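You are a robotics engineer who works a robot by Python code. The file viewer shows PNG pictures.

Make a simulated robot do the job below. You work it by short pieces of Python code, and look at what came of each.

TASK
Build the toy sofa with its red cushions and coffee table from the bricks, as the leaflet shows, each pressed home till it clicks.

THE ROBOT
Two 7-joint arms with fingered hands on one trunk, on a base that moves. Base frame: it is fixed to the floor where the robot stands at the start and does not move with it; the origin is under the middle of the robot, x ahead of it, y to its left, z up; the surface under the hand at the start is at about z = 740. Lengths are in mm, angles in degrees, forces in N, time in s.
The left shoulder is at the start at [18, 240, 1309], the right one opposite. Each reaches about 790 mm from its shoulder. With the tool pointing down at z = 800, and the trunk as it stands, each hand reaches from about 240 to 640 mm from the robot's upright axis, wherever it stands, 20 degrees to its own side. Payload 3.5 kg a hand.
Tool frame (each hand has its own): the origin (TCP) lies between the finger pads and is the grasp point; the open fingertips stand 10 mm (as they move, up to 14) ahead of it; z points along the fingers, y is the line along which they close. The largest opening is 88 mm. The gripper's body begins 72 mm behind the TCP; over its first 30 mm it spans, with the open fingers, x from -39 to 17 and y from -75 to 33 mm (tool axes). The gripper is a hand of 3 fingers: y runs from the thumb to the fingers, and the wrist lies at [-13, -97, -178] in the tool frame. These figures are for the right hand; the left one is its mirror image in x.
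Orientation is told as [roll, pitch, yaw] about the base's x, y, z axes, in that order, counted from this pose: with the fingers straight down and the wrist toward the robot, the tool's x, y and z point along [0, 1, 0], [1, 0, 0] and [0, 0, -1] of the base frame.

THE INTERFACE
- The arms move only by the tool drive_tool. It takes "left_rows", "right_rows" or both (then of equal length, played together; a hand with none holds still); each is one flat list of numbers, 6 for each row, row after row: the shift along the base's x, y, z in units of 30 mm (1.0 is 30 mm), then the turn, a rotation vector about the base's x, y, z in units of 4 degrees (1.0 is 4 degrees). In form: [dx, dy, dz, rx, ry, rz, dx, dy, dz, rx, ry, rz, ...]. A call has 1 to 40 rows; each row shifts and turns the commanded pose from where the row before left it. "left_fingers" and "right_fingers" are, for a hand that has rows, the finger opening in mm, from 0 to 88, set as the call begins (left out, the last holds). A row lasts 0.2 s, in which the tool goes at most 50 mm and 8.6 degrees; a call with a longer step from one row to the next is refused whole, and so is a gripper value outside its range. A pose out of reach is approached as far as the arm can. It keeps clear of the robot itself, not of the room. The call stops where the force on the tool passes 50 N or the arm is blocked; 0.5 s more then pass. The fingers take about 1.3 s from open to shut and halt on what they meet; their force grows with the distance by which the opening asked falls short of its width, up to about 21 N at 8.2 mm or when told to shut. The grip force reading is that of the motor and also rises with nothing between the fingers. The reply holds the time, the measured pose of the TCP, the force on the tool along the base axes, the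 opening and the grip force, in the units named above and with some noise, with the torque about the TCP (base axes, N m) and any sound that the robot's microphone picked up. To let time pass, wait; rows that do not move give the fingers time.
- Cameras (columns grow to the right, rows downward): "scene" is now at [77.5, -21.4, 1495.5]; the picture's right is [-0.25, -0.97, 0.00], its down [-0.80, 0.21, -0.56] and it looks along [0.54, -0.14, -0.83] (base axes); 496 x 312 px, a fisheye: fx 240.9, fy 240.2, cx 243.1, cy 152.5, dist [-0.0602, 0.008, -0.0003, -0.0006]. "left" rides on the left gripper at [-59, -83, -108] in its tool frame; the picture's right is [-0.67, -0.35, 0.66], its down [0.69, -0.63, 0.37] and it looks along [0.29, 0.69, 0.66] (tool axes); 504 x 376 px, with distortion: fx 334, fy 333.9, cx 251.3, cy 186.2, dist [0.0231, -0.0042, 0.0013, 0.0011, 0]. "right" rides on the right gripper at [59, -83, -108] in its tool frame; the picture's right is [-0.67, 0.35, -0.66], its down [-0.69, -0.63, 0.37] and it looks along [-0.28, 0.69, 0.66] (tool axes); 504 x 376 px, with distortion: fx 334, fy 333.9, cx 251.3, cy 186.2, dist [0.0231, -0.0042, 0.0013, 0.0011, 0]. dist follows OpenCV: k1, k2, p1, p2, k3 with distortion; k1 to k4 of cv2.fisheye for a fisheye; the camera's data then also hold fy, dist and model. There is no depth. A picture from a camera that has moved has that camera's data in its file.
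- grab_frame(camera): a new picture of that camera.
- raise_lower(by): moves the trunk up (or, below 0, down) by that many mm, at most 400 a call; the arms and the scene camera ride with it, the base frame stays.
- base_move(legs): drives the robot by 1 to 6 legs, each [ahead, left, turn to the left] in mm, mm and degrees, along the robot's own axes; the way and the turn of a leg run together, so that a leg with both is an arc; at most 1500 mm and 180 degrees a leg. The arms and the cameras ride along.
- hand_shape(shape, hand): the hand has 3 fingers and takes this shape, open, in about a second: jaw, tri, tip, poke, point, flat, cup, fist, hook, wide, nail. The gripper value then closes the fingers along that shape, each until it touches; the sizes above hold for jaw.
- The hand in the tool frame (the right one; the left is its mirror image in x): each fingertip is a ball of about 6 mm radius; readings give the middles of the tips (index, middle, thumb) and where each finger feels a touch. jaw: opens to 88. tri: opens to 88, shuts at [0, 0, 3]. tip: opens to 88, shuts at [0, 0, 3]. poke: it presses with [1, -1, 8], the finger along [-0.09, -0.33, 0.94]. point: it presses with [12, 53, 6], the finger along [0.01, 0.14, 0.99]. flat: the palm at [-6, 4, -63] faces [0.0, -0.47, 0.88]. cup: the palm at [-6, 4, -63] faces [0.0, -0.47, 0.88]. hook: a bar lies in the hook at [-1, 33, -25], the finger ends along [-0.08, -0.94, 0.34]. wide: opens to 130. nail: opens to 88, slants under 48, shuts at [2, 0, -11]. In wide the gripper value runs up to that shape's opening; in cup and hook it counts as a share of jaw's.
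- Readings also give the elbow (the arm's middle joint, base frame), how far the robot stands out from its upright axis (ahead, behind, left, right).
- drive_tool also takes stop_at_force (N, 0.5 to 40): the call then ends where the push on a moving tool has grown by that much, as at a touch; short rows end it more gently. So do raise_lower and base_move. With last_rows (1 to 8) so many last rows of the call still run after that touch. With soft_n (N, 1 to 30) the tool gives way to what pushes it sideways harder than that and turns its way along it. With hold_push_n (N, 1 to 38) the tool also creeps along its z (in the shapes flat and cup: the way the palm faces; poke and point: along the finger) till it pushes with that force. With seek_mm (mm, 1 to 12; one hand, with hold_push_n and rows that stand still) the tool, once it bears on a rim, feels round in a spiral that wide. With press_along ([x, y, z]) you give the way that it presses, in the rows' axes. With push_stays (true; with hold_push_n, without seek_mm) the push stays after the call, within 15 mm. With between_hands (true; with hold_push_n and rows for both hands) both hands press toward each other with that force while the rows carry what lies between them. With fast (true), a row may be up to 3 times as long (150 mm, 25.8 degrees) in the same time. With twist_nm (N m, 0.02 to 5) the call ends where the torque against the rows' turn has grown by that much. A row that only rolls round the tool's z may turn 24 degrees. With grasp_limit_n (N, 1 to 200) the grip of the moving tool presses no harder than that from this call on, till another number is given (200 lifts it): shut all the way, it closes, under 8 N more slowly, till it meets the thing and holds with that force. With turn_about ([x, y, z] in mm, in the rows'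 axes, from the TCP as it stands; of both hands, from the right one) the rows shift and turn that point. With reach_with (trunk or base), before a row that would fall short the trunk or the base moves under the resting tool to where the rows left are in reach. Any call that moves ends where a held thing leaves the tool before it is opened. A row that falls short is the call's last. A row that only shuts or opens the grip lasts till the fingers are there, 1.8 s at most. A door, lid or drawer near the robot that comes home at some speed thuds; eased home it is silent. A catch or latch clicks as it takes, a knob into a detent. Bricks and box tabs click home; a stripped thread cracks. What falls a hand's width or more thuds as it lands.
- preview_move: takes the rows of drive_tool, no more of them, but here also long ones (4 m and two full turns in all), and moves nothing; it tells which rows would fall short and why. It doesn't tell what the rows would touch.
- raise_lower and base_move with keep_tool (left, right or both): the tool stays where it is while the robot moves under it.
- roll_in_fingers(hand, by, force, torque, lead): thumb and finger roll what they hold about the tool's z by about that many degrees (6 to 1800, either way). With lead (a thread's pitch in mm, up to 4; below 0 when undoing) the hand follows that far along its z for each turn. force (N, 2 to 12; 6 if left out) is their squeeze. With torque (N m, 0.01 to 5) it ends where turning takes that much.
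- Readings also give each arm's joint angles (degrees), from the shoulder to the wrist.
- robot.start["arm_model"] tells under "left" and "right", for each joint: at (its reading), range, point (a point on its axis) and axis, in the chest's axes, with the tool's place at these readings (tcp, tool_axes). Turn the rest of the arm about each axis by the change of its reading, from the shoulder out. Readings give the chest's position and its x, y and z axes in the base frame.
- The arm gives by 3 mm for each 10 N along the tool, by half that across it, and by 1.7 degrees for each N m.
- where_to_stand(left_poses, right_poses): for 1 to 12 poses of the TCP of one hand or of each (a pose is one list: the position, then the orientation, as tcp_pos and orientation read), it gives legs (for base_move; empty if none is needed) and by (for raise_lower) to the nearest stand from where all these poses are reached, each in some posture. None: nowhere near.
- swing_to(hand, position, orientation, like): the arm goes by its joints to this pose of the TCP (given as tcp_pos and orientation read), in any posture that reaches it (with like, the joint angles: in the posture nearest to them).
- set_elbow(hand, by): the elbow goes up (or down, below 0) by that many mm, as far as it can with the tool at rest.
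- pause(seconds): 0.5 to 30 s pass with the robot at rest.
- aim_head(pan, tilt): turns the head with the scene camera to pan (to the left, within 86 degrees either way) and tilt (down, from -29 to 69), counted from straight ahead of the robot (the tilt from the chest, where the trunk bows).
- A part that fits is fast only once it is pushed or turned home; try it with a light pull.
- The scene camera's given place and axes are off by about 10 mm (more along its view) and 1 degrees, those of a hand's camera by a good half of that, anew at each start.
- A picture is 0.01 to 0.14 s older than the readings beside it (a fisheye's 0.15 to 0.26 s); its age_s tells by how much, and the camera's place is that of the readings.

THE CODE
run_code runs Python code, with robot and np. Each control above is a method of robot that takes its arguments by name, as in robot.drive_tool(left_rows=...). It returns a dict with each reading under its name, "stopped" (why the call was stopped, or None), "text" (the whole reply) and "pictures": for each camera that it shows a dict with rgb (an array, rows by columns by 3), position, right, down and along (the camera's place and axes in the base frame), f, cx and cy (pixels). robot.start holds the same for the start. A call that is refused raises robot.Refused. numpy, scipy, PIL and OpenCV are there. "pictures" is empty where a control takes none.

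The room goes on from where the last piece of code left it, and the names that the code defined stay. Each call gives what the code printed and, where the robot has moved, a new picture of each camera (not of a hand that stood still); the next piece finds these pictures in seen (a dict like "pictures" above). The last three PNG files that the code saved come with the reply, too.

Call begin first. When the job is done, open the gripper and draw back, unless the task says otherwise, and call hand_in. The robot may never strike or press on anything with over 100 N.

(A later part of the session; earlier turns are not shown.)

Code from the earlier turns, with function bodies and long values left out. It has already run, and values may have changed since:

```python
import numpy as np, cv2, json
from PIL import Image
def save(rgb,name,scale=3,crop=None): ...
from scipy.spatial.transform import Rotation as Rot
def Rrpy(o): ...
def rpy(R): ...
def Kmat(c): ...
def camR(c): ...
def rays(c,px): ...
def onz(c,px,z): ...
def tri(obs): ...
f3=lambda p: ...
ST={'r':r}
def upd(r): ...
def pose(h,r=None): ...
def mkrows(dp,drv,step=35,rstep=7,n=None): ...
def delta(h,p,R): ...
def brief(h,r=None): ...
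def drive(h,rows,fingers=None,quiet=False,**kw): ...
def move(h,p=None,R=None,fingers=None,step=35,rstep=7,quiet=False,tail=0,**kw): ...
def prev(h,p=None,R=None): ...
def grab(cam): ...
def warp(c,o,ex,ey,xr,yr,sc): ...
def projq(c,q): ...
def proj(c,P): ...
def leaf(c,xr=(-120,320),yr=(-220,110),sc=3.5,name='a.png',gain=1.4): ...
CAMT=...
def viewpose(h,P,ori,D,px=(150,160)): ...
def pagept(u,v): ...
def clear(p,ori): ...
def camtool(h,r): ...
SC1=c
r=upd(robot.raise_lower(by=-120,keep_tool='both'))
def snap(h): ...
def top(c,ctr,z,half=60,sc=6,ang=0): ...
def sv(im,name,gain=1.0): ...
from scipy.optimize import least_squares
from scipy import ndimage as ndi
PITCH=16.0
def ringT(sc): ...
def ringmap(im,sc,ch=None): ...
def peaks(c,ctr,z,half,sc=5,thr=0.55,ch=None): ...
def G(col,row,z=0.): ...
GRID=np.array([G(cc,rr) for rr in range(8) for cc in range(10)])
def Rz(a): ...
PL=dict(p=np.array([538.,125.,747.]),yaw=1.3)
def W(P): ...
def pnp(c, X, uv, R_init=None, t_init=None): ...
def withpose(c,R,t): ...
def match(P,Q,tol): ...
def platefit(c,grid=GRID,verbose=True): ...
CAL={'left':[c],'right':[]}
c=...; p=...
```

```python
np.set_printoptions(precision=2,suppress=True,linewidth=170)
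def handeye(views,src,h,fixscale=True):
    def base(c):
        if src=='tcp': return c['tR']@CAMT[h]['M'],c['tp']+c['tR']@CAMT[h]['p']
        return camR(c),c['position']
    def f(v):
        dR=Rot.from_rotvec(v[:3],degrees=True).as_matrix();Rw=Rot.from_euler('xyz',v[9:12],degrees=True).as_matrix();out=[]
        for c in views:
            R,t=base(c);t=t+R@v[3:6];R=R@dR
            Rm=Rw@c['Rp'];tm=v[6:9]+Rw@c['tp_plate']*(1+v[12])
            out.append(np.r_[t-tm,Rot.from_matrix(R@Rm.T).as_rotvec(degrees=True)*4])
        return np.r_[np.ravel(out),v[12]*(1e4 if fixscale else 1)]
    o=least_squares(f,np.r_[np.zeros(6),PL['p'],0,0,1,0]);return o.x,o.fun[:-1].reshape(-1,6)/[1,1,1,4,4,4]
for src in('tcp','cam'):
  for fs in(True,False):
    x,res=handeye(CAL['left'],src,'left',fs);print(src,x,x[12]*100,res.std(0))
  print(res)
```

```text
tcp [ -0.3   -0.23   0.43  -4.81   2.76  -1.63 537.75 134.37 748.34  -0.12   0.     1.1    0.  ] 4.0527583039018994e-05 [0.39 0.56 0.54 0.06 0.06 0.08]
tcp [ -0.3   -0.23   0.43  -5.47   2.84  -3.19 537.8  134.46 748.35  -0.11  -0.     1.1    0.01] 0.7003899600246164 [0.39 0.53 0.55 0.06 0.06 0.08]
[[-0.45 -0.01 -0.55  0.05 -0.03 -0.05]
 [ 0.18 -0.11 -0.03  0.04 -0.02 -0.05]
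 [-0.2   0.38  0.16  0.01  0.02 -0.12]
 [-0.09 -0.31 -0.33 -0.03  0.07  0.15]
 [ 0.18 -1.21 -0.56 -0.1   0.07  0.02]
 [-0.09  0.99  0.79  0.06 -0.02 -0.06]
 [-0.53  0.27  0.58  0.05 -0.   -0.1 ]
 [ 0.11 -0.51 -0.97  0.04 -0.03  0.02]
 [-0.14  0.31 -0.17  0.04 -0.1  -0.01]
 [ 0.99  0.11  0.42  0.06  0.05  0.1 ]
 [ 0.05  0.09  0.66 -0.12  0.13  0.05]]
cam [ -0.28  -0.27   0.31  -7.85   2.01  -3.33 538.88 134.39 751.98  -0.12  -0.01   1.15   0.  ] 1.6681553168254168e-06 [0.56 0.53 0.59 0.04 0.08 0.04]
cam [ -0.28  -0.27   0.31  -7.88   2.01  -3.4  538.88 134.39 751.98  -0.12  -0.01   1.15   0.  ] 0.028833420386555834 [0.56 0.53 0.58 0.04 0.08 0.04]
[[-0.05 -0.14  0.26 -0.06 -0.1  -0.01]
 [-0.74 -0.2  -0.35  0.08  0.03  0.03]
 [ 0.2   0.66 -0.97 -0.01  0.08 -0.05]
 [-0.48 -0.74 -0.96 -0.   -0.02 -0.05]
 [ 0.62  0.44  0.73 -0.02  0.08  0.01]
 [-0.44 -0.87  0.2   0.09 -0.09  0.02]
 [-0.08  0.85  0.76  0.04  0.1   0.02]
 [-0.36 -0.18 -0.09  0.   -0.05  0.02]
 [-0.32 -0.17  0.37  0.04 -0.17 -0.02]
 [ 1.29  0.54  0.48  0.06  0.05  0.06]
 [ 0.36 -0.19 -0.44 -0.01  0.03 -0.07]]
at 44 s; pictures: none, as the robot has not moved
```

```python
xt,_=handeye(CAL['left'],'tcp','left');xc,_=handeye(CAL['left'],'cam','left')
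HE={}
def setHE(h,xt,xc):
    HE[h]=dict(M=CAMT[h]['M']@Rot.from_rotvec(xt[:3],degrees=True).as_matrix(),p=CAMT[h]['p']+CAMT[h]['M']@xt[3:6])
setHE('left',xt,xc);print(HE)
PL=dict(p=np.array([537.75,134.4,748.3]),yaw=1.1)
def fix(c):
    h=c['h'];d=withpose(c,c['tR']@HE[h]['M'],c['tp']+c['tR']@HE[h]['p']);return d
def toolinplate(c,R,t):
    h=c['h'];Rt=R@HE[h]['M'].T;return t-Rt@HE[h]['p'],Rt
last=None
for d in [(0,0,0),(0,0,0),(1,0,0),(1,0,0),(1,0,0),(-1,0,0),(-1,0,0),(0,1,0),(0,1,0),(0,-1,0),(0,-1,0),(0,0,-10),(0,0,10),(0,0,0)]:
    drive('left',mkrows(d,np.zeros(3))+[0]*6,quiet=True)
    c=fix(snap('left'));R,t=platefit(c,verbose=False);p,Rt=toolinplate(c,R,t);p=W(p)
    print(d,'vis',p,rpy(Rz(PL['yaw'])@Rt),'read',c['tp'],c['r']['left_orientation'],'diff',p-c['tp'])
```

```text
{'left': {'M': array([[-0.66,  0.69,  0.29],
       [-0.35, -0.63,  0.69],
       [ 0.66,  0.36,  0.66]]), 'p': array([ -53.56,  -84.69, -111.98])}}
(0, 0, 0) vis [510.3  160.15 807.02] [ 0.14  0.1  -0.15] read [510.2 160.  807.1] [-0.1, 0.2, -0.1] diff [ 0.1   0.15 -0.08]
(0, 0, 0) vis [510.31 160.18 807.01] [ 0.14  0.1  -0.16] read [510.2 160.  807.1] [-0.1, 0.2, -0.1] diff [ 0.11  0.18 -0.09]
(1, 0, 0) vis [511.18 160.01 806.58] [ 0.15  0.13 -0.15] read [511.1 159.4 806.9] [-0.1, 0.2, -0.1] diff [ 0.08  0.61 -0.32]
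(1, 0, 0) vis [512.07 160.74 806.53] [ 0.11  0.12 -0.14] read [511.2 160.7 805.8] [-0.1, 0.2, -0.1] diff [0.87 0.04 0.73]
(1, 0, 0) vis [512.99 160.69 805.83] [ 0.12  0.1  -0.16] read [513.3 159.9 806.2] [-0.1, 0.2, -0.1] diff [-0.31  0.79 -0.37]
(-1, 0, 0) vis [511.88 159.5  806.32] [ 0.15  0.1  -0.15] read [513.  160.2 806. ] [-0.1, 0.2, -0.1] diff [-1.12 -0.7   0.32]
(-1, 0, 0) vis [511.76 160.37 805.85] [ 0.15  0.11 -0.14] read [510.6 161.1 806.1] [-0.1, 0.2, -0.1] diff [ 1.16 -0.73 -0.25]
(0, 1, 0) vis [511.62 161.23 806.58] [ 0.12  0.11 -0.15] read [512.1 160.9 806.5] [-0.1, 0.2, -0.1] diff [-0.48  0.33  0.08]
(0, 1, 0) vis [511.44 161.89 806.56] [ 0.14  0.09 -0.15] read [512.4 161.9 806.4] [-0.1, 0.2, -0.1] diff [-0.96 -0.01  0.16]
(0, -1, 0) vis [511.24 161.06 806.59] [ 0.14  0.1  -0.15] read [511.4 160.2 807.2] [-0.1, 0.2, -0.1] diff [-0.16  0.86 -0.61]
(0, -1, 0) vis [511.16 159.89 806.15] [ 0.13  0.14 -0.16] read [510.8 160.  806.6] [-0.1, 0.2, -0.1] diff [ 0.36 -0.11 -0.45]
(0, 0, -10) vis [511.5  160.47 795.94] [ 0.1   0.08 -0.16] read [511.4 159.3 796.2] [-0.1, 0.2, -0.1] diff [ 0.1   1.17 -0.26]
(0, 0, 10) vis [511.29 160.29 806.67] [ 0.14  0.13 -0.15] read [511.2 160.2 806.8] [-0.1, 0.2, -0.1] diff [ 0.09  0.09 -0.13]
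(0, 0, 0) vis [511.26 160.31 806.58] [ 0.14  0.11 -0.15] read [511.2 160.3 806.7] [-0.1, 0.2, -0.1] diff [ 0.06  0.01 -0.12]
at 59 s; pictures: scene
```

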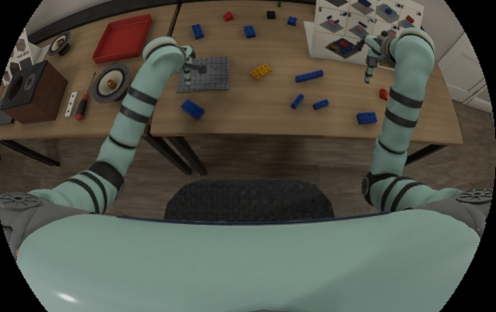

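```python
move('left',[500,160,870],[0,0,0],tail=1)
def fing(h,w,n=5,**kw): return drive(h,[0]*6*n,fingers=w,quiet=True,**kw)
def tipview(c,crop=(130,110,400,376),sc=2.0):
    h=c['h'];im=cv2.resize(np.clip(c['rgb']*1.6,0,255).astype(np.uint8),None,fx=sc,fy=sc,interpolation=cv2.INTER_CUBIC)
    T=np.array(c['r'][h+'_fingertips']);q=(T-HE[h]['p'])@HE[h]['M'];uv=projq(c,q)
    for (u,v),z in zip(uv,q): cv2.circle(im,(int((u+.5)*sc),int((v+.5)*sc)),int(6*334/np.linalg.norm(z)*sc),(255,0,0),1)
    return im[int(crop[1]*sc):int(crop[3]*sc),int(crop[0]*sc):int(crop[2]*sc)]
FS={}
for k,sh in enumerate(['jaw','tri','tip']):
    upd(robot.hand_shape(shape=sh,hand='left'));ims=[]
    for w in(64,32,16):
        fing('left',w);c=snap('left');FS[sh,w]=c;print(sh,w,c['r']['left_grip_width'],c['r']['left_fingertips']);ims.append(tipview(c))
    sv(np.hstack(ims),'abc'[k]+'.png')
```

```text
left t 60.2 pos [501.6, 159.0, 869.9] ori [0.2, -0.1, 0.1] F [-0.2, -0.5, 0.7] T [0.0, 0.02, 0.03] w 87.5 gf 0.1 stop None
   > left joints allow a turn about the tool's z of: [290.0, -50.0]
jaw 64 62.5 [[-5.3, 37.9, 3.9], [8.8, 36.9, 3.7], [-0.4, -38.3, 1.9]]
jaw 32 31.3 [[-4.9, 21.7, 4.3], [9.0, 21.9, 3.8], [-0.4, -23.2, 2.1]]
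jaw 16 18.1 [[-5.4, 14.0, 3.2], [9.0, 13.6, 2.7], [0.3, -14.1, 2.3]]
tri 64 62.7 [[-7.0, 38.6, 3.4], [6.4, 38.0, 2.7], [0.3, -39.6, 1.9]]
tri 32 30.0 [[-6.1, 21.7, 3.9], [6.7, 21.0, 3.6], [0.4, -22.4, 3.3]]
tri 16 13.9 [[-7.1, 14.0, 3.5], [7.5, 14.0, 3.7], [-0.2, -13.6, 3.4]]
tip 64 64.4 [[0.4, 38.3, 3.1], [8.0, -3.6, -39.2], [0.0, -38.5, 2.5]]
tip 32 32.6 [[0.3, 22.7, 2.6], [8.5, -2.8, -39.6], [0.0, -21.7, 1.6]]
tip 16 13.1 [[-1.3, 14.4, 3.7], [8.5, -2.8, -39.6], [-0.2, -14.7, 3.7]]
at 85 s; pictures: scene, left, a.png, b.png, c.png
```

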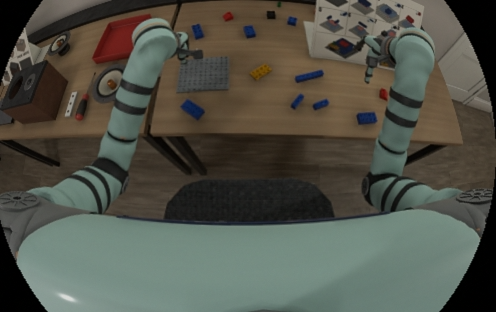

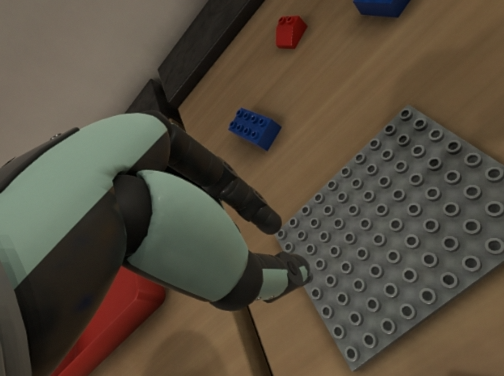

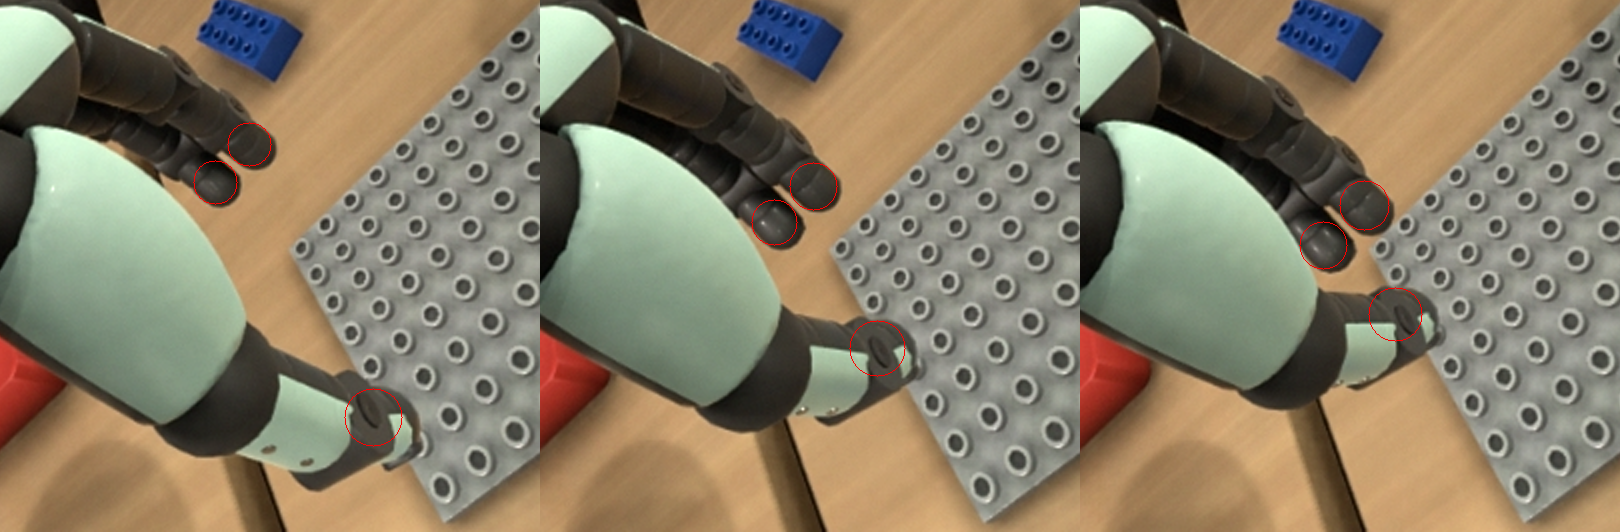

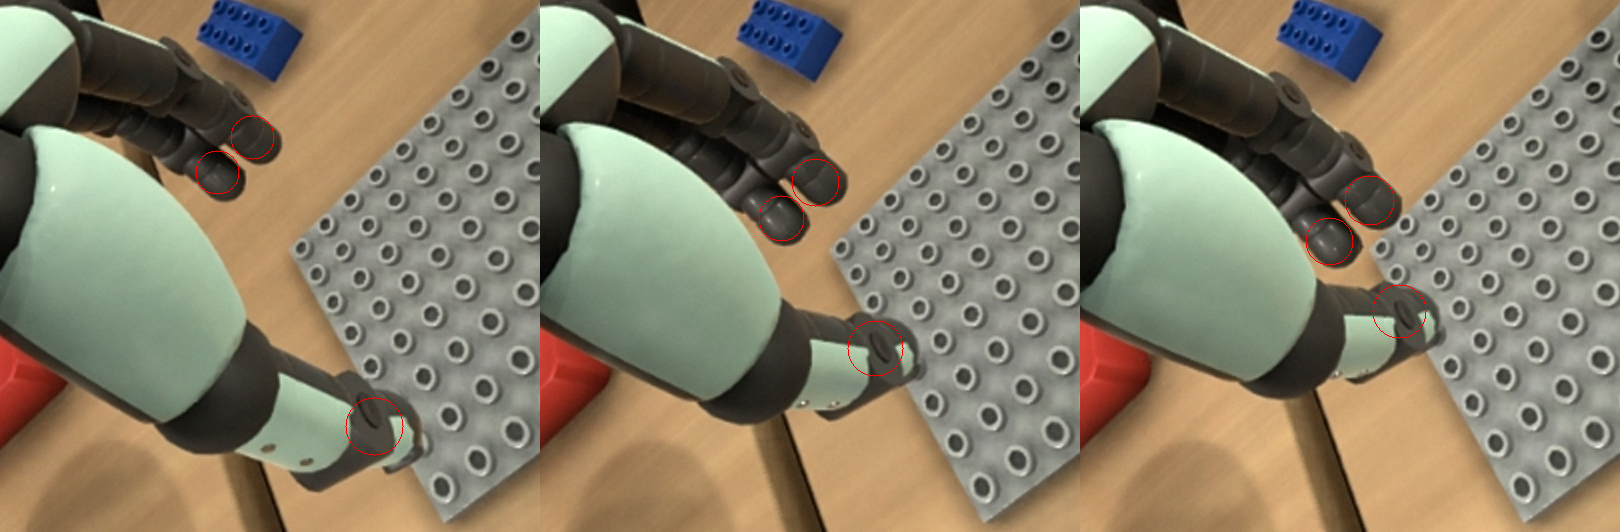

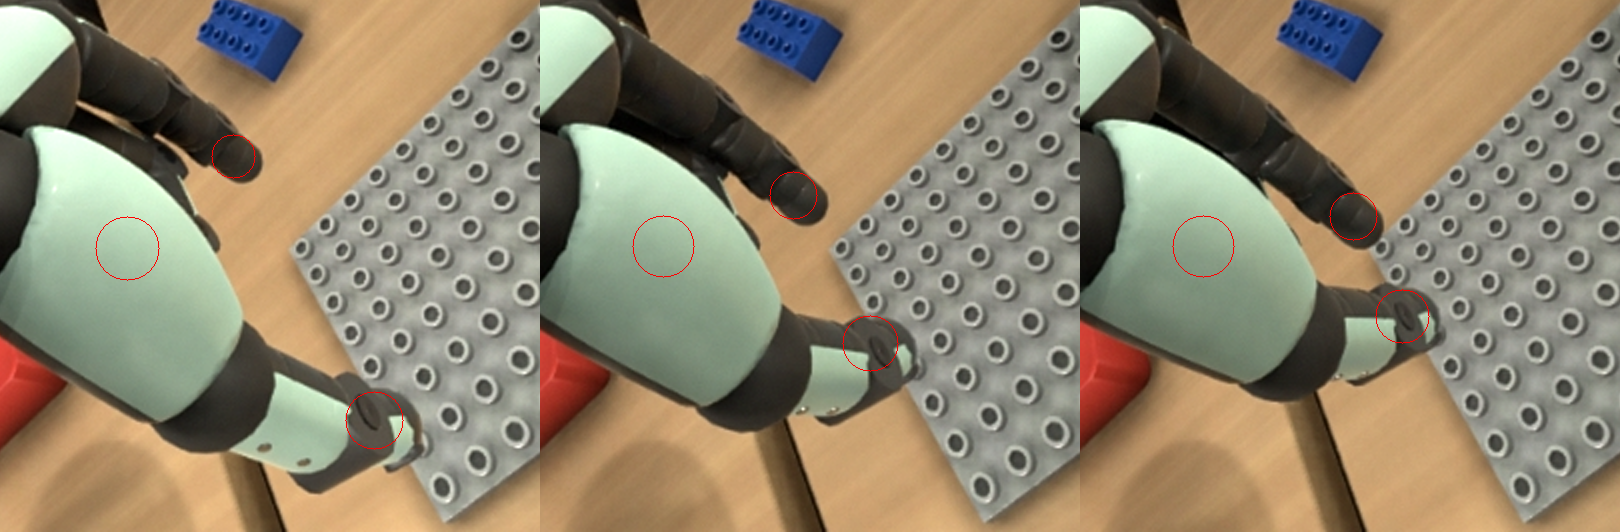

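```python
upd(robot.hand_shape(shape='tri',hand='left'))
move('left',[440,340,940],[0,0,0],tail=1)
move('right',[470,-50,900],[0,0,0],tail=1)
c=snap('right')
for o,D,px in [([0,0,0],250,(114,170)),([0,0,30],250,(114,170)),([0,0,60],240,(124,150)),([0,0,80],240,(114,170)),([0,0,60],200,(154,200)),([20,0,50],250,(114,170)),([-15,10,30],250,(114,170)),([0,-22,20],250,(114,170)),([20,-10,10],250,(114,170)),([0,18,10],250,(114,170)),([0,0,0],200,(154,200))]:
    p=viewpose('right',[537,132,748],o,D,px=px)
    if p[2]<805: p[2]=805
    r=move('right',p,o,tail=1,quiet=True)
    c=snap('right');print(o,p,c['tp'],c['r']['right_orientation'],r['stopped'],end=' ');platefit(c);CAL['right'].append(c)
```

```text
left t 88.2 pos [439.1, 341.3, 939.8] ori [0.1, -0.1, 0.1] F [-0.8, 0.0, -0.7] T [0.03, -0.01, -0.01] w 86.1 gf 0.1 stop None
   > left joints allow a turn about the tool's z of: [150.0, -110.0]
right t 90.9 pos [470.4, -48.8, 897.4] ori [-0.1, 0.4, -0.2] F [0.0, 0.1, -0.2] T [0.0, -0.01, -0.02] w 88.1 gf 0.1 stop None
   > right joints allow a turn about the tool's z of: [40.0, -310.0]
[0, 0, 0] [486.77  66.85 852.92] [486.4  64.  857.6] [0.1, 0.0, 0.3] None n 72 rms 0.24 plate at [541.51 136.48 747.45] rpy [0.18, 0.44, 0.84]
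[0, 0, 30] [526.07  50.46 852.92] [527.7  50.9 853.2] [-0.1, -0.2, 29.9] None n 76 rms 0.21 plate at [540.35 136.25 747.08] rpy [-0.11, 0.31, 0.85]
[0, 0, 60] [569.1   48.35 836.47] [566.   49.4 833.5] [0.0, 0.0, 60.1] None n 78 rms 0.06 plate at [538.03 137.05 746.87] rpy [-0.37, 0.32, 0.89]
[0, 0, 80] [593.14  76.55 844.49] [593.8  73.2 843.1] [0.4, -0.2, 78.0] None n 73 rms 0.05 plate at [538.09 136.01 747.08] rpy [-0.34, 0.04, 0.85]
[0, 0, 60] [556.68  92.18 808.5 ] [553.9  92.9 809.7] [-0.4, 0.4, 60.0] None n 74 rms 0.06 plate at [539.16 136.83 746.05] rpy [-0.3, 0.18, 0.94]
[20, 0, 50] [579.1   31.1  824.31] [580.5  29.1 824.9] [20.1, -0.1, 50.0] None n 77 rms 0.09 plate at [539.92 137.44 749.21] rpy [-0.21, 0.24, 1.1]
[-15, 10, 30] [529.82  86.55 873.13] [529.7  88.6 873.5] [-15.0, 10.1, 30.1] None n 77 rms 0.05 plate at [539.51 135.84 747.1 ] rpy [-0.14, 0.35, 0.74]
[0, -22, 20] [478.59  41.41 826.46] [477.8  40.2 825.1] [0.3, -22.2, 19.6] None n 76 rms 0.14 plate at [540.94 135.39 748.08] rpy [0.23, 0.49, 0.95]
[20, -10, 10] [492.1   25.48 814.43] [492.   25.9 813. ] [20.0, -10.2, 9.8] None n 73 rms 0.06 plate at [541.42 137.17 749.03] rpy [0.12, 0.48, 1.1]
[0, 18, 10] [533.2   65.18 863.31] [533.8  65.5 864.1] [0.2, 18.3, 10.2] None n 73 rms 0.06 plate at [540.42 136.71 747.  ] rpy [-0.02, 0.42, 0.76]
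[0, 0, 0] [512.35  95.04 808.5 ] [512.2  93.9 810.1] [-0.4, -0.1, 0.0] None n 71 rms 0.07 plate at [542.92 136.51 748.39] rpy [0.08, 0.28, 0.93]
at 113 s; pictures: scene, right, left
```

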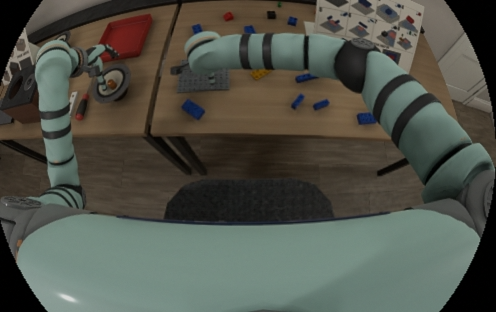

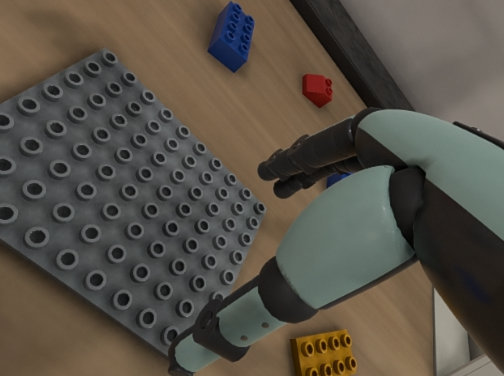

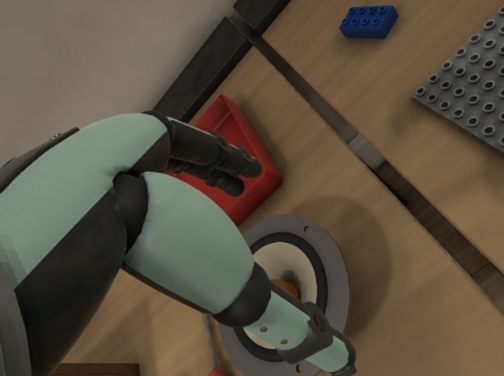

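```python
xt,res=handeye(CAL['right'],'tcp','right');print(xt,res.std(0));setHE('right',xt,None);print(HE['right'])
xc,res=handeye(CAL['right'],'cam','right');print(xc,res.std(0))
upd(robot.hand_shape(shape='tri',hand='right'))
move('right',[520,20,880],[0,0,0],fingers=32,tail=3)
# left camera looks at it from the left side
for o in([0,-10,-90],[-30,0,-90],[-40,0,-90]):
    p=viewpose('left',[520,20,890],o,230,px=(390,150));print(o,p);prev('left',p,o)
```

```text
[  0.32   0.24  -0.2    1.98   3.4   -3.26 538.03 133.55 749.35  -0.01   0.03   1.15   0.  ] [0.61 0.39 0.57 0.06 0.07 0.05]
{'M': array([[-0.67, -0.69, -0.28],
       [ 0.35, -0.62,  0.7 ],
       [-0.66,  0.37,  0.66]]), 'p': array([  56.69,  -87.8 , -108.06])}
[  0.63   0.2   -0.22   1.09   4.46  -1.52 540.05 133.84 748.69   0.11  -0.1    1.37   0.  ] [0.35 0.56 0.6  0.06 0.09 0.05]
right t 115.8 pos [519.3, 20.4, 880.9] ori [0.0, 0.3, 0.0] F [-0.2, 0.01, 0.22] T [0.0, -0.05, 0.02] w 30.0 gf 0.0 stop None
   > right joints allow a turn about the tool's z of: [50.0, -130.0]
[0, -10, -90] [592.57  80.51 960.4 ]
every row is in reach
left fingertips at the last pose, as now bent (base frame): [[586.0, 32.0, 967.0], [601.0, 30.0, 966.0], [593.0, 129.0, 951.0]]
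[-30, 0, -90] [622.77  67.37 922.86]
left hand would fall short: row 12, 13, 14 (row 12: the arm is stretched; short by 19.0 mm and 5.0 degrees; the last pose is in reach with the trunk moved by -200.0 mm; with reach_with the robot looks for a place from which the rows are in reach)
left fingertips at the last pose, as now bent (base frame): [[616.0, 18.0, 925.0], [629.0, 17.0, 916.0], [623.0, 117.0, 922.0]]
[-40, 0, -90] [626.91  67.37 904.52]
left hand would fall short: row 11, 12, 13, 14 (row 11: the arm is stretched; short by 18.0 mm and 5.0 degrees; the last pose is in reach with the trunk moved by -250.0 mm; with reach_with the robot looks for a place from which the rows are in reach)
left fingertips at the last pose, as now bent (base frame): [[621.0, 18.0, 908.0], [632.0, 17.0, 897.0], [627.0, 117.0, 904.0]]
at 116 s; pictures: scene, right
```

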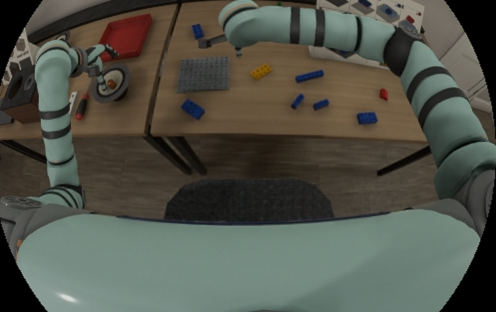

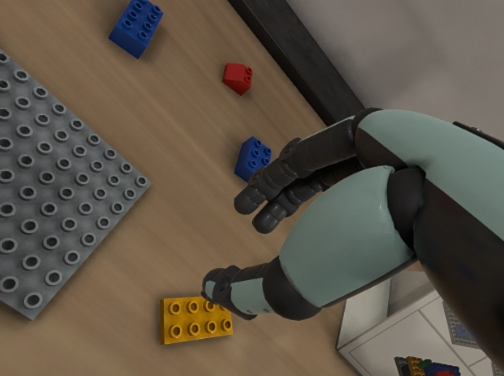

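```python
for h in HE: CAMT[h]=dict(p=HE[h]['p'].copy(),M=HE[h]['M'].copy())
PL=dict(p=np.array([537.9,134.0,748.8]),yaw=1.12)
o=[-15,0,-90];p=viewpose('left',[520,20,895],o,240,px=(290,60));print(p)
move('left',[520,250,900],[0,0,-70],tail=0)
move('left',p,o,tail=1)
def side(c,o,ex,half=(70,55),sc=7):
    return warp(c,np.array(o,float),np.array(ex,float),np.array([0,0,-1.]),(-half[0],half[0]),(-half[1],half[1]),sc)
def gridlines(im,sc,half,stepmm=10):
    im=np.clip(im,0,255).astype(np.uint8).copy()
    for k in range(-20,21):
        x=int((k*stepmm+half[0])*sc);y=int((k*stepmm+half[1])*sc);col=(255,0,0) if k==0 else (255,255,0)
        ov=im.copy();cv2.line(ov,(x,0),(x,im.shape[0]),col,1);cv2.line(ov,(0,y),(im.shape[1],y),col,1);im=cv2.addWeighted(ov,.5,im,.5,0)
    return im
def handside():
    c=fix(snap('left'));p,_=pose('right');print(ST['r']['right_grip_width'],ST['r']['right_fingertips'])
    return gridlines(side(c,p+[0,0,20],[-1,0,0],(65,45),6)*1.8,6,(65,45))
ims=[handside()]
fing('right',64);ims.append(handside())
upd(robot.hand_shape(shape='tip',hand='right'));fing('right',48);ims.append(handside())
fing('right',0,7);ims.append(handside())
sv(np.vstack([np.hstack(ims[:2]),np.hstack(ims[2:])]),'a.png')
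```

```text
[587.36 134.18 899.71]
left t 118.5 pos [521.1, 249.1, 900.1] ori [0.0, -0.1, -70.2] F [0.8, 0.3, 0.8] T [0.01, 0.0, 0.0] w 86.1 gf 0.0 stop None
   > left joints allow a turn about the tool's z of: [210.0, -160.0]
left t 119.7 pos [586.4, 141.4, 900.0] ori [-14.4, 0.4, -89.0] F [-0.2, 0.6, -0.8] T [0.01, 0.01, -0.01] w 86.1 gf 0.1 stop None
   > left hand out of reach, approached as far as the arm can: row 4 (row 4: the arm is stretched; short by 7.0 mm and 1.0 degrees)
   > left joints allow a turn about the tool's z of: [0.0, 0.0]
33.0 [[7.2, 22.0, 3.1], [-7.3, 21.2, 2.7], [0.5, -23.7, 2.0]]
61.2 [[6.6, 37.6, 3.6], [-7.6, 38.2, 2.3], [0.1, -37.9, 2.5]]
46.9 [[0.9, 30.5, 3.3], [-6.9, -3.1, -39.3], [0.3, -30.3, 2.1]]
0.2 [[3.7, -5.7, 1.3], [-8.3, -2.5, -45.9], [-6.2, 2.6, 0.0]]
at 131 s; pictures: scene, right, left, a.png
```

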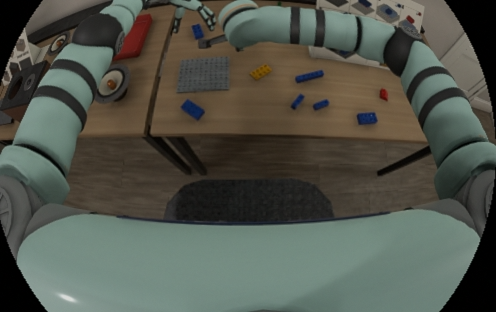

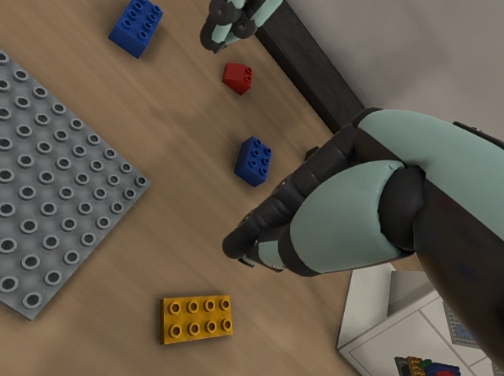

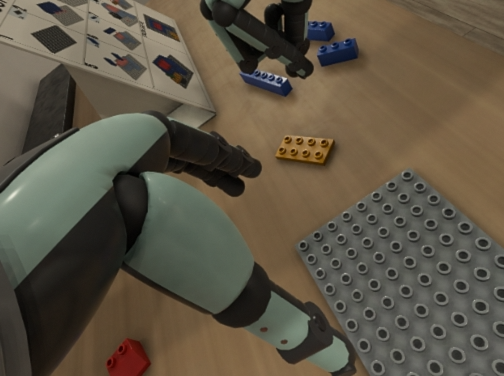

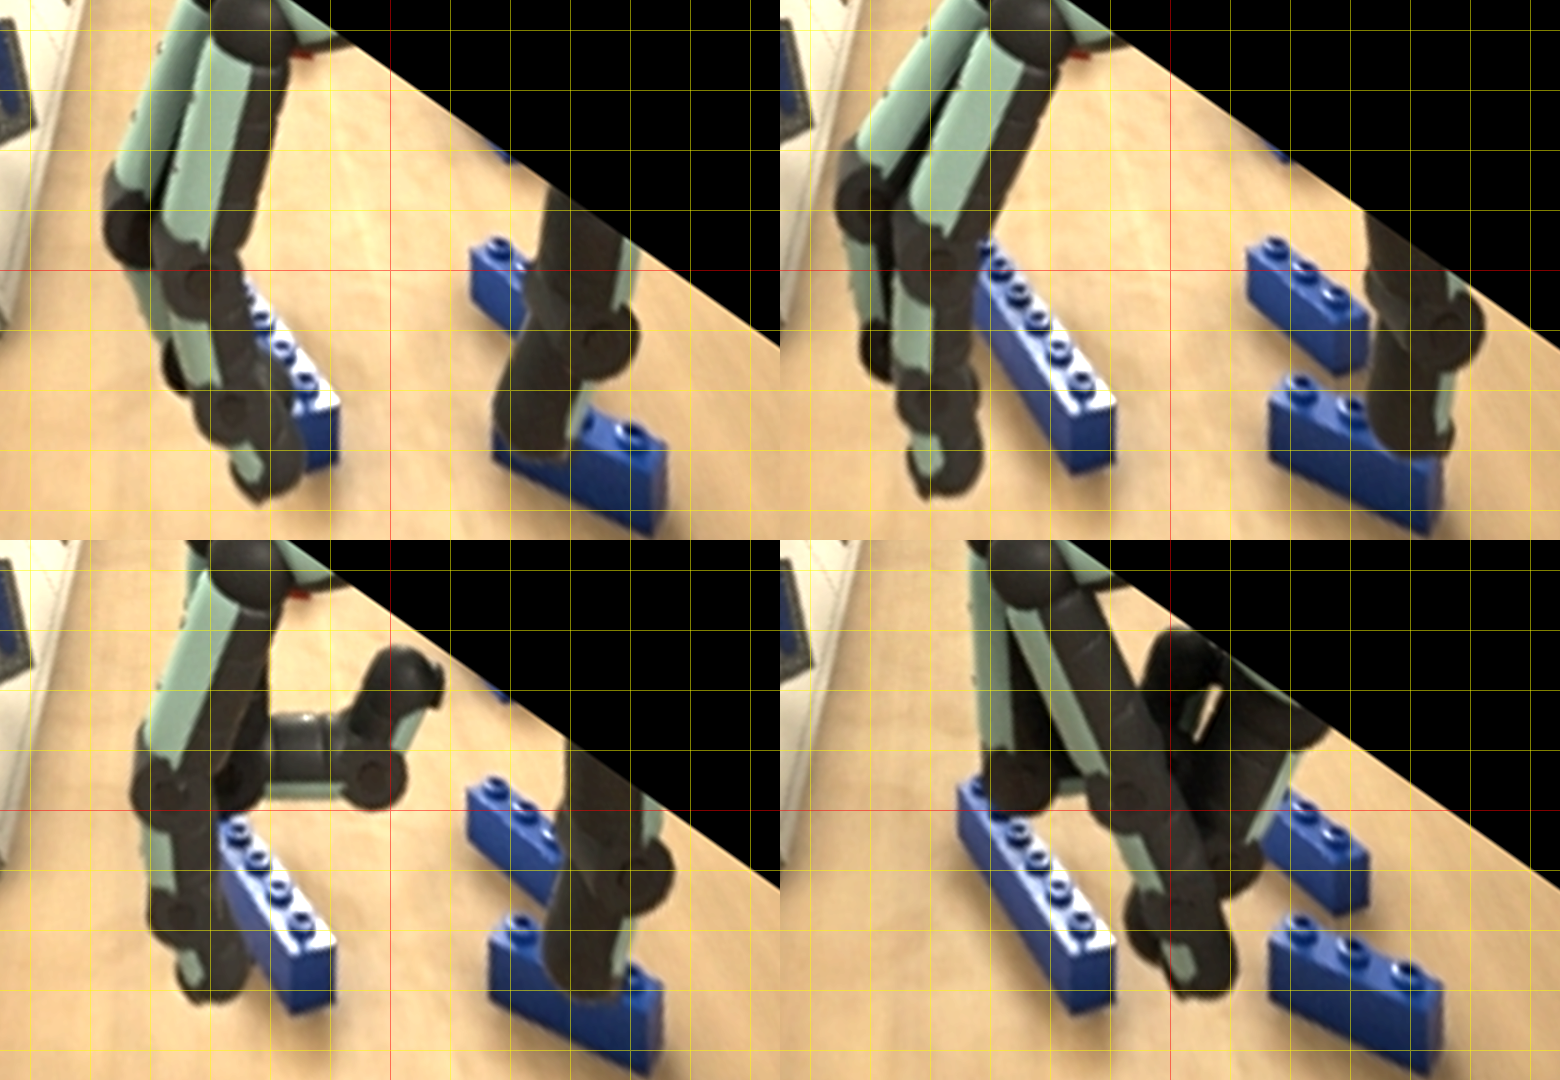

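```python
fing('right',60);upd(robot.hand_shape(shape='tri',hand='right'))
move('right',[430,-200,880],[0,0,0],tail=1)
move('left',[450,200,900],[0,0,-30],tail=0)
move('left',[385,165,830],[0,0,0],tail=1)
c=fix(snap('left'));CL=c
sv(top(c,(387,150),761.5,(70,55),8),'a.png',2.0)
print(peaks(c,(387,150),761.5,60,thr=0.5))
c=fix(snap('right'));CR=c
sv(top(c,(460,-170),761.5,(140,130),4),'b.png',2.0)
```

```text
right t 138.7 pos [428.4, -199.8, 881.6] ori [0.3, 0.1, 0.1] F [0.0, -0.8, 0.5] T [-0.01, 0.01, -0.02] w 85.6 gf 0.1 stop None
   > right joints allow a turn about the tool's z of: [40.0, -50.0]
left t 141.1 pos [448.0, 196.5, 901.6] ori [0.0, -0.2, -29.9] F [-0.8, 0.3, 0.4] T [0.0, 0.02, 0.02] w 86.1 gf 0.0 stop None
   > left joints allow a turn about the tool's z of: [270.0, -70.0]
left t 143.4 pos [383.4, 166.5, 829.7] ori [0.2, -0.1, -0.2] F [1.2, -0.4, 0.0] T [0.02, 0.02, 0.0] w 86.1 gf 0.0 stop None
   > left joints allow a turn about the tool's z of: [310.0, -40.0]
[[428.4  169.03 761.5    0.92]
 [426.09 123.96 761.5    0.53]
 [422.41 165.85 761.5    0.56]
 [418.88 156.2  761.5    0.93]
 [415.48 178.57 761.5    0.94]
 [409.73 174.54 761.5    0.56]
 [409.35 143.44 761.5    0.94]
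 [406.02 165.77 761.5    0.92]
 [402.99 140.53 761.5    0.51]
 [399.85 130.64 761.5    0.93]
 [396.46 152.95 761.5    0.94]
 [390.68 149.08 761.5    0.51]
 [386.97 140.19 761.5    0.93]
 [386.13 203.84 761.5    0.53]
 [370.59 135.36 761.5    0.53]
 [365.73 109.59 761.5    0.54]
 [351.34 116.29 761.5    0.55]
 [349.38 188.54 761.5    0.54]
 [341.29 174.42 761.5    0.54]
 [340.45 133.93 761.5    0.52]]
at 144 s; pictures: scene, right, left, a.png, b.png
```

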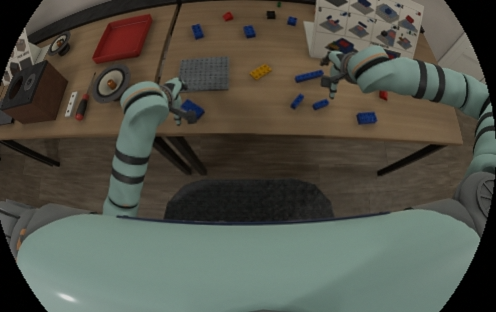

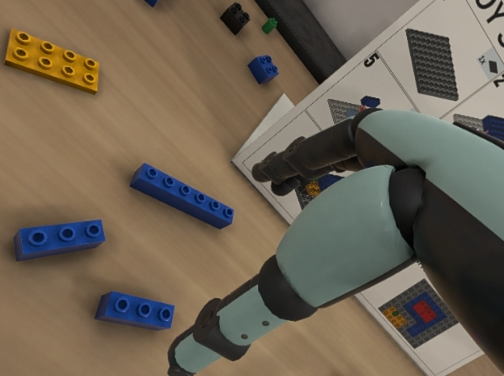

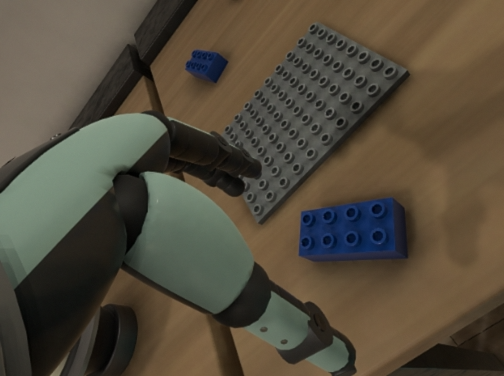

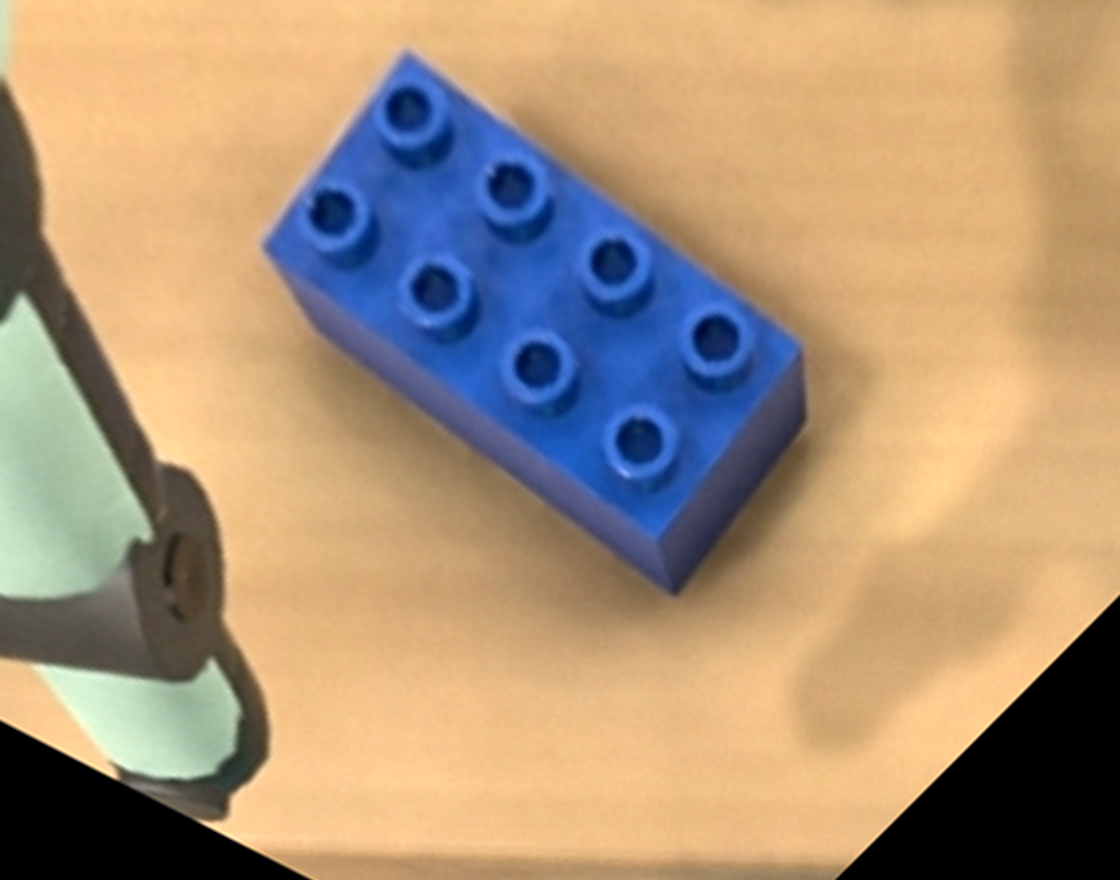

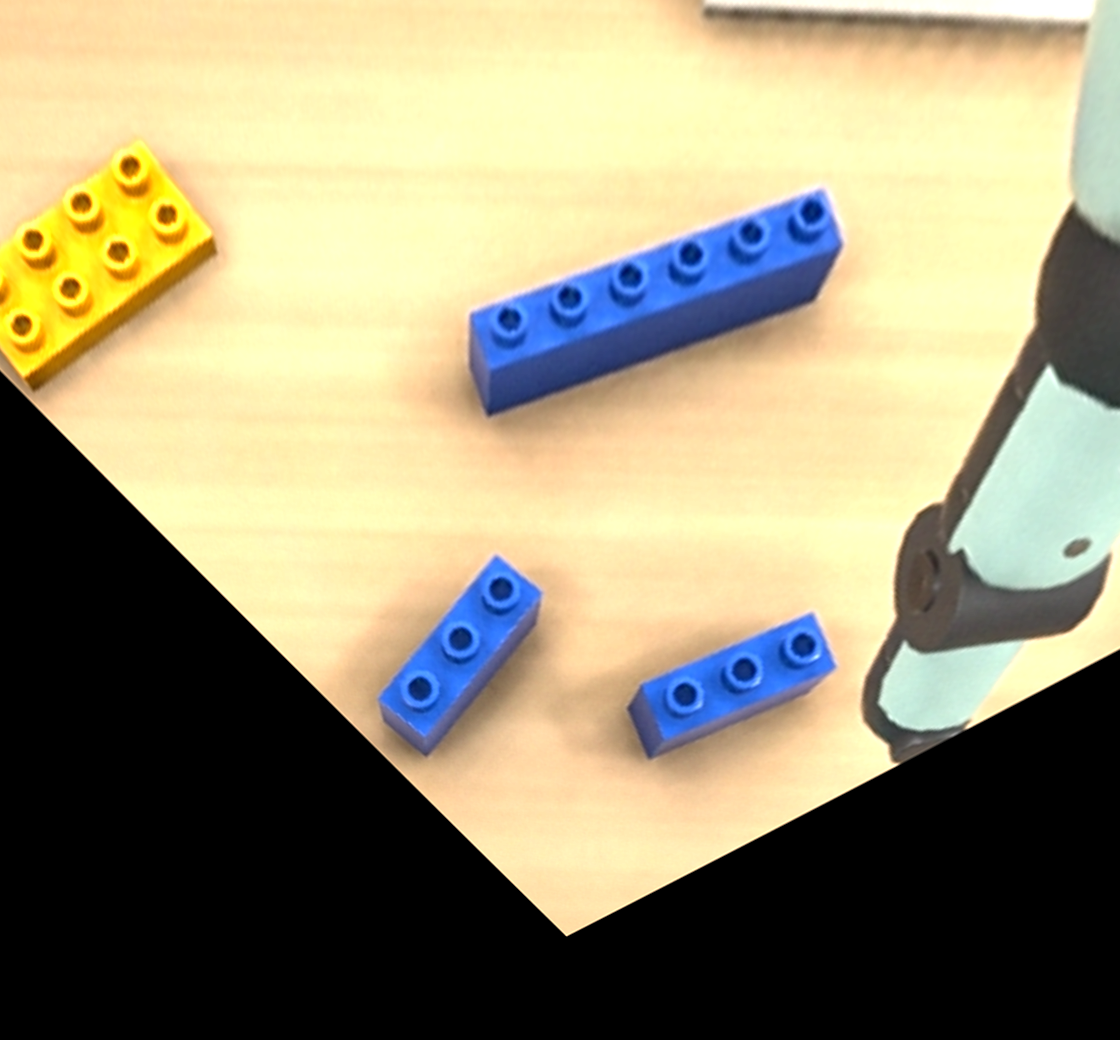

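```python
HS=3.5;BH=19.2;PH=6.4;ZT=738.8
def studs(nx,ny): return np.array([[(i-(nx-1)/2)*PITCH,(j-(ny-1)/2)*PITCH,0.] for i in range(nx) for j in range(ny)])
# brick frame: origin at the middle, at stud-top height, X along the long side
KIND={'24':dict(S=studs(4,2),L=63.8,Wd=31.8,H=BH),'22':dict(S=studs(2,2),L=31.8,Wd=31.8,H=BH),
      '13':dict(S=studs(3,1),L=47.8,Wd=15.8,H=BH),'16':dict(S=studs(6,1),L=95.8,Wd=15.8,H=BH),
      'p24':dict(S=studs(4,2),L=63.8,Wd=31.8,H=PH),'11':dict(S=studs(1,1),L=15.8,Wd=15.8,H=BH),
      'sl':dict(S=np.array([[8,8,0.],[8,-8,0.]]),L=31.8,Wd=31.8,H=BH)}
def edges(k):
    K=KIND[k];a,b=K['L']/2,K['Wd']/2;zt,zb=-HS,-HS-K['H']
    if k=='sl':
        lip=zb+4.;E=[]
        for y in(-b,b):
            P=[(a,y,zb),(a,y,zt),(0,y,zt),(-a,y,lip),(-a,y,zb)]
            E+=[(P[i],P[(i+1)%5]) for i in range(5)]
        E+=[((x,-b,z),(x,b,z)) for x,z in[(a,zb),(a,zt),(0,zt),(-a,lip),(-a,zb)]]
        return np.array(E,float)
    C=[(a,b),(a,-b),(-a,-b),(-a,b)];E=[]
    for i in range(4):
        p,q=C[i],C[(i+1)%4];E+=[(p+(zt,),q+(zt,)),(p+(zb,),q+(zb,)),(p+(zt,),p+(zb,))]
    return np.array(E,float)
def inframe(c,Rb,tb): return withpose(c,Rb.T@camR(c),Rb.T@(c['position']-tb))
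def flatfit(c,k,p0,yaw0,z=None,thr=0.7,tol=6,verbose=True):
    """brick lying on the table: x, y, yaw at known height"""
    K=KIND[k];z=ZT+K['H']+HS if z is None else z
    pk=peaks(c,p0,z,K['L']/2+25,thr=thr);S=K['S'];best=(-1,)
    for a in np.arange(yaw0-20,yaw0+21,4):
        Q=S@Rz(a).T
        for q in Q:
            for p in pk:
                t=p[:3]-q
                if np.linalg.norm(t[:2]-np.array(p0[:2]))>25: continue
                i,j=match(pk,Q+t,2.5);sc=len(i)-0.01*np.linalg.norm(t[:2]-np.array(p0[:2]))
                if sc>best[0]: best=(sc,a,t,i,j)
    _,a,t,i,j=best
    o=least_squares(lambda v:np.r_[((S[j]@Rz(v[2]).T)[:,:2]*v[3]+v[:2]-pk[i,:2]).ravel(),(v[2]-a)*1e-4,(v[3]-1)*1e-2],[t[0],t[1],a,1])
    if verbose: print(k,'n',len(i),'at',o.x[:2],'yaw %.2f scale %.4f rms %.2f'%(o.x[2],o.x[3],np.sqrt((o.fun**2).mean())))
    return np.array([o.x[0],o.x[1],z]),o.x[2]
def overlay(c,items,sc=3,crop=None,gain=1.8):
    im=cv2.resize(np.clip(c['rgb']*gain,0,255).astype(np.uint8),None,fx=sc,fy=sc,interpolation=cv2.INTER_CUBIC)
    for k,Rb,tb,col in items:
        for e in edges(k):
            uv=(proj(c,np.linspace(e[0],e[1],8)@Rb.T+tb)+.5)*sc-.5
            cv2.polylines(im,[np.round(uv*16).astype(np.int32)],False,col,1,cv2.LINE_AA,4)
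        for q in KIND[k]['S']:
            a=np.linspace(0,2*np.pi,20);uv=(proj(c,(q+4.8*np.c_[np.cos(a),np.sin(a),0*a])@Rb.T+tb)+.5)*sc-.5
            cv2.polylines(im,[np.round(uv*16).astype(np.int32)],False,col,1,cv2.LINE_AA,4)
    if crop is not None: im=im[int(crop[1]*sc):int(crop[3]*sc),int(crop[0]*sc):int(crop[2]*sc)]
    return im
B,a=flatfit(CL,'24',(407,154),53)
sv(overlay(CL,[('24',Rz(a),B,(255,0,0))],8,(285,180,425,275)),'a.png')
move('left',[420,360,940],[0,0,0],tail=0)
move('right',[B[0],B[1]-60,860],[0,0,a],tail=0)
move('right',[B[0],B[1],800],[0,0,a],tail=1)
c=fix(snap('right'));B,a=flatfit(c,'24',B,a)
sv(overlay(c,[('24',Rz(a),B,(255,0,0))],3),'b.png')
```

```text
24 n 8 at [407.68 154.6 ] yaw 53.38 scale 0.9973 rms 0.03
left t 146.7 pos [420.4, 364.2, 938.9] ori [-0.1, 0.1, 0.1] F [-0.6, -0.1, -0.4] T [-0.02, 0.0, 0.01] w 86.1 gf 0.1 stop None
   > left joints allow a turn about the tool's z of: [150.0, -120.0]
right t 149.2 pos [408.8, 93.2, 856.7] ori [-0.4, -0.3, 53.0] F [0.4, 0.3, -0.1] T [0.0, -0.03, 0.02] w 85.6 gf 0.0 stop None
   > right joints allow a turn about the tool's z of: [90.0, -30.0]
right t 151.0 pos [406.4, 154.9, 800.8] ori [0.3, -0.1, 53.6] F [-0.7, 0.6, -0.3] T [0.02, 0.0, -0.04] w 85.6 gf 0.1 stop None
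   > right joints allow a turn about the tool's z of: [70.0, -20.0]
24 n 8 at [408.31 154.59] yaw 53.29 scale 1.0008 rms 0.05
at 152 s; pictures: scene, right, left, a.png, b.png
```

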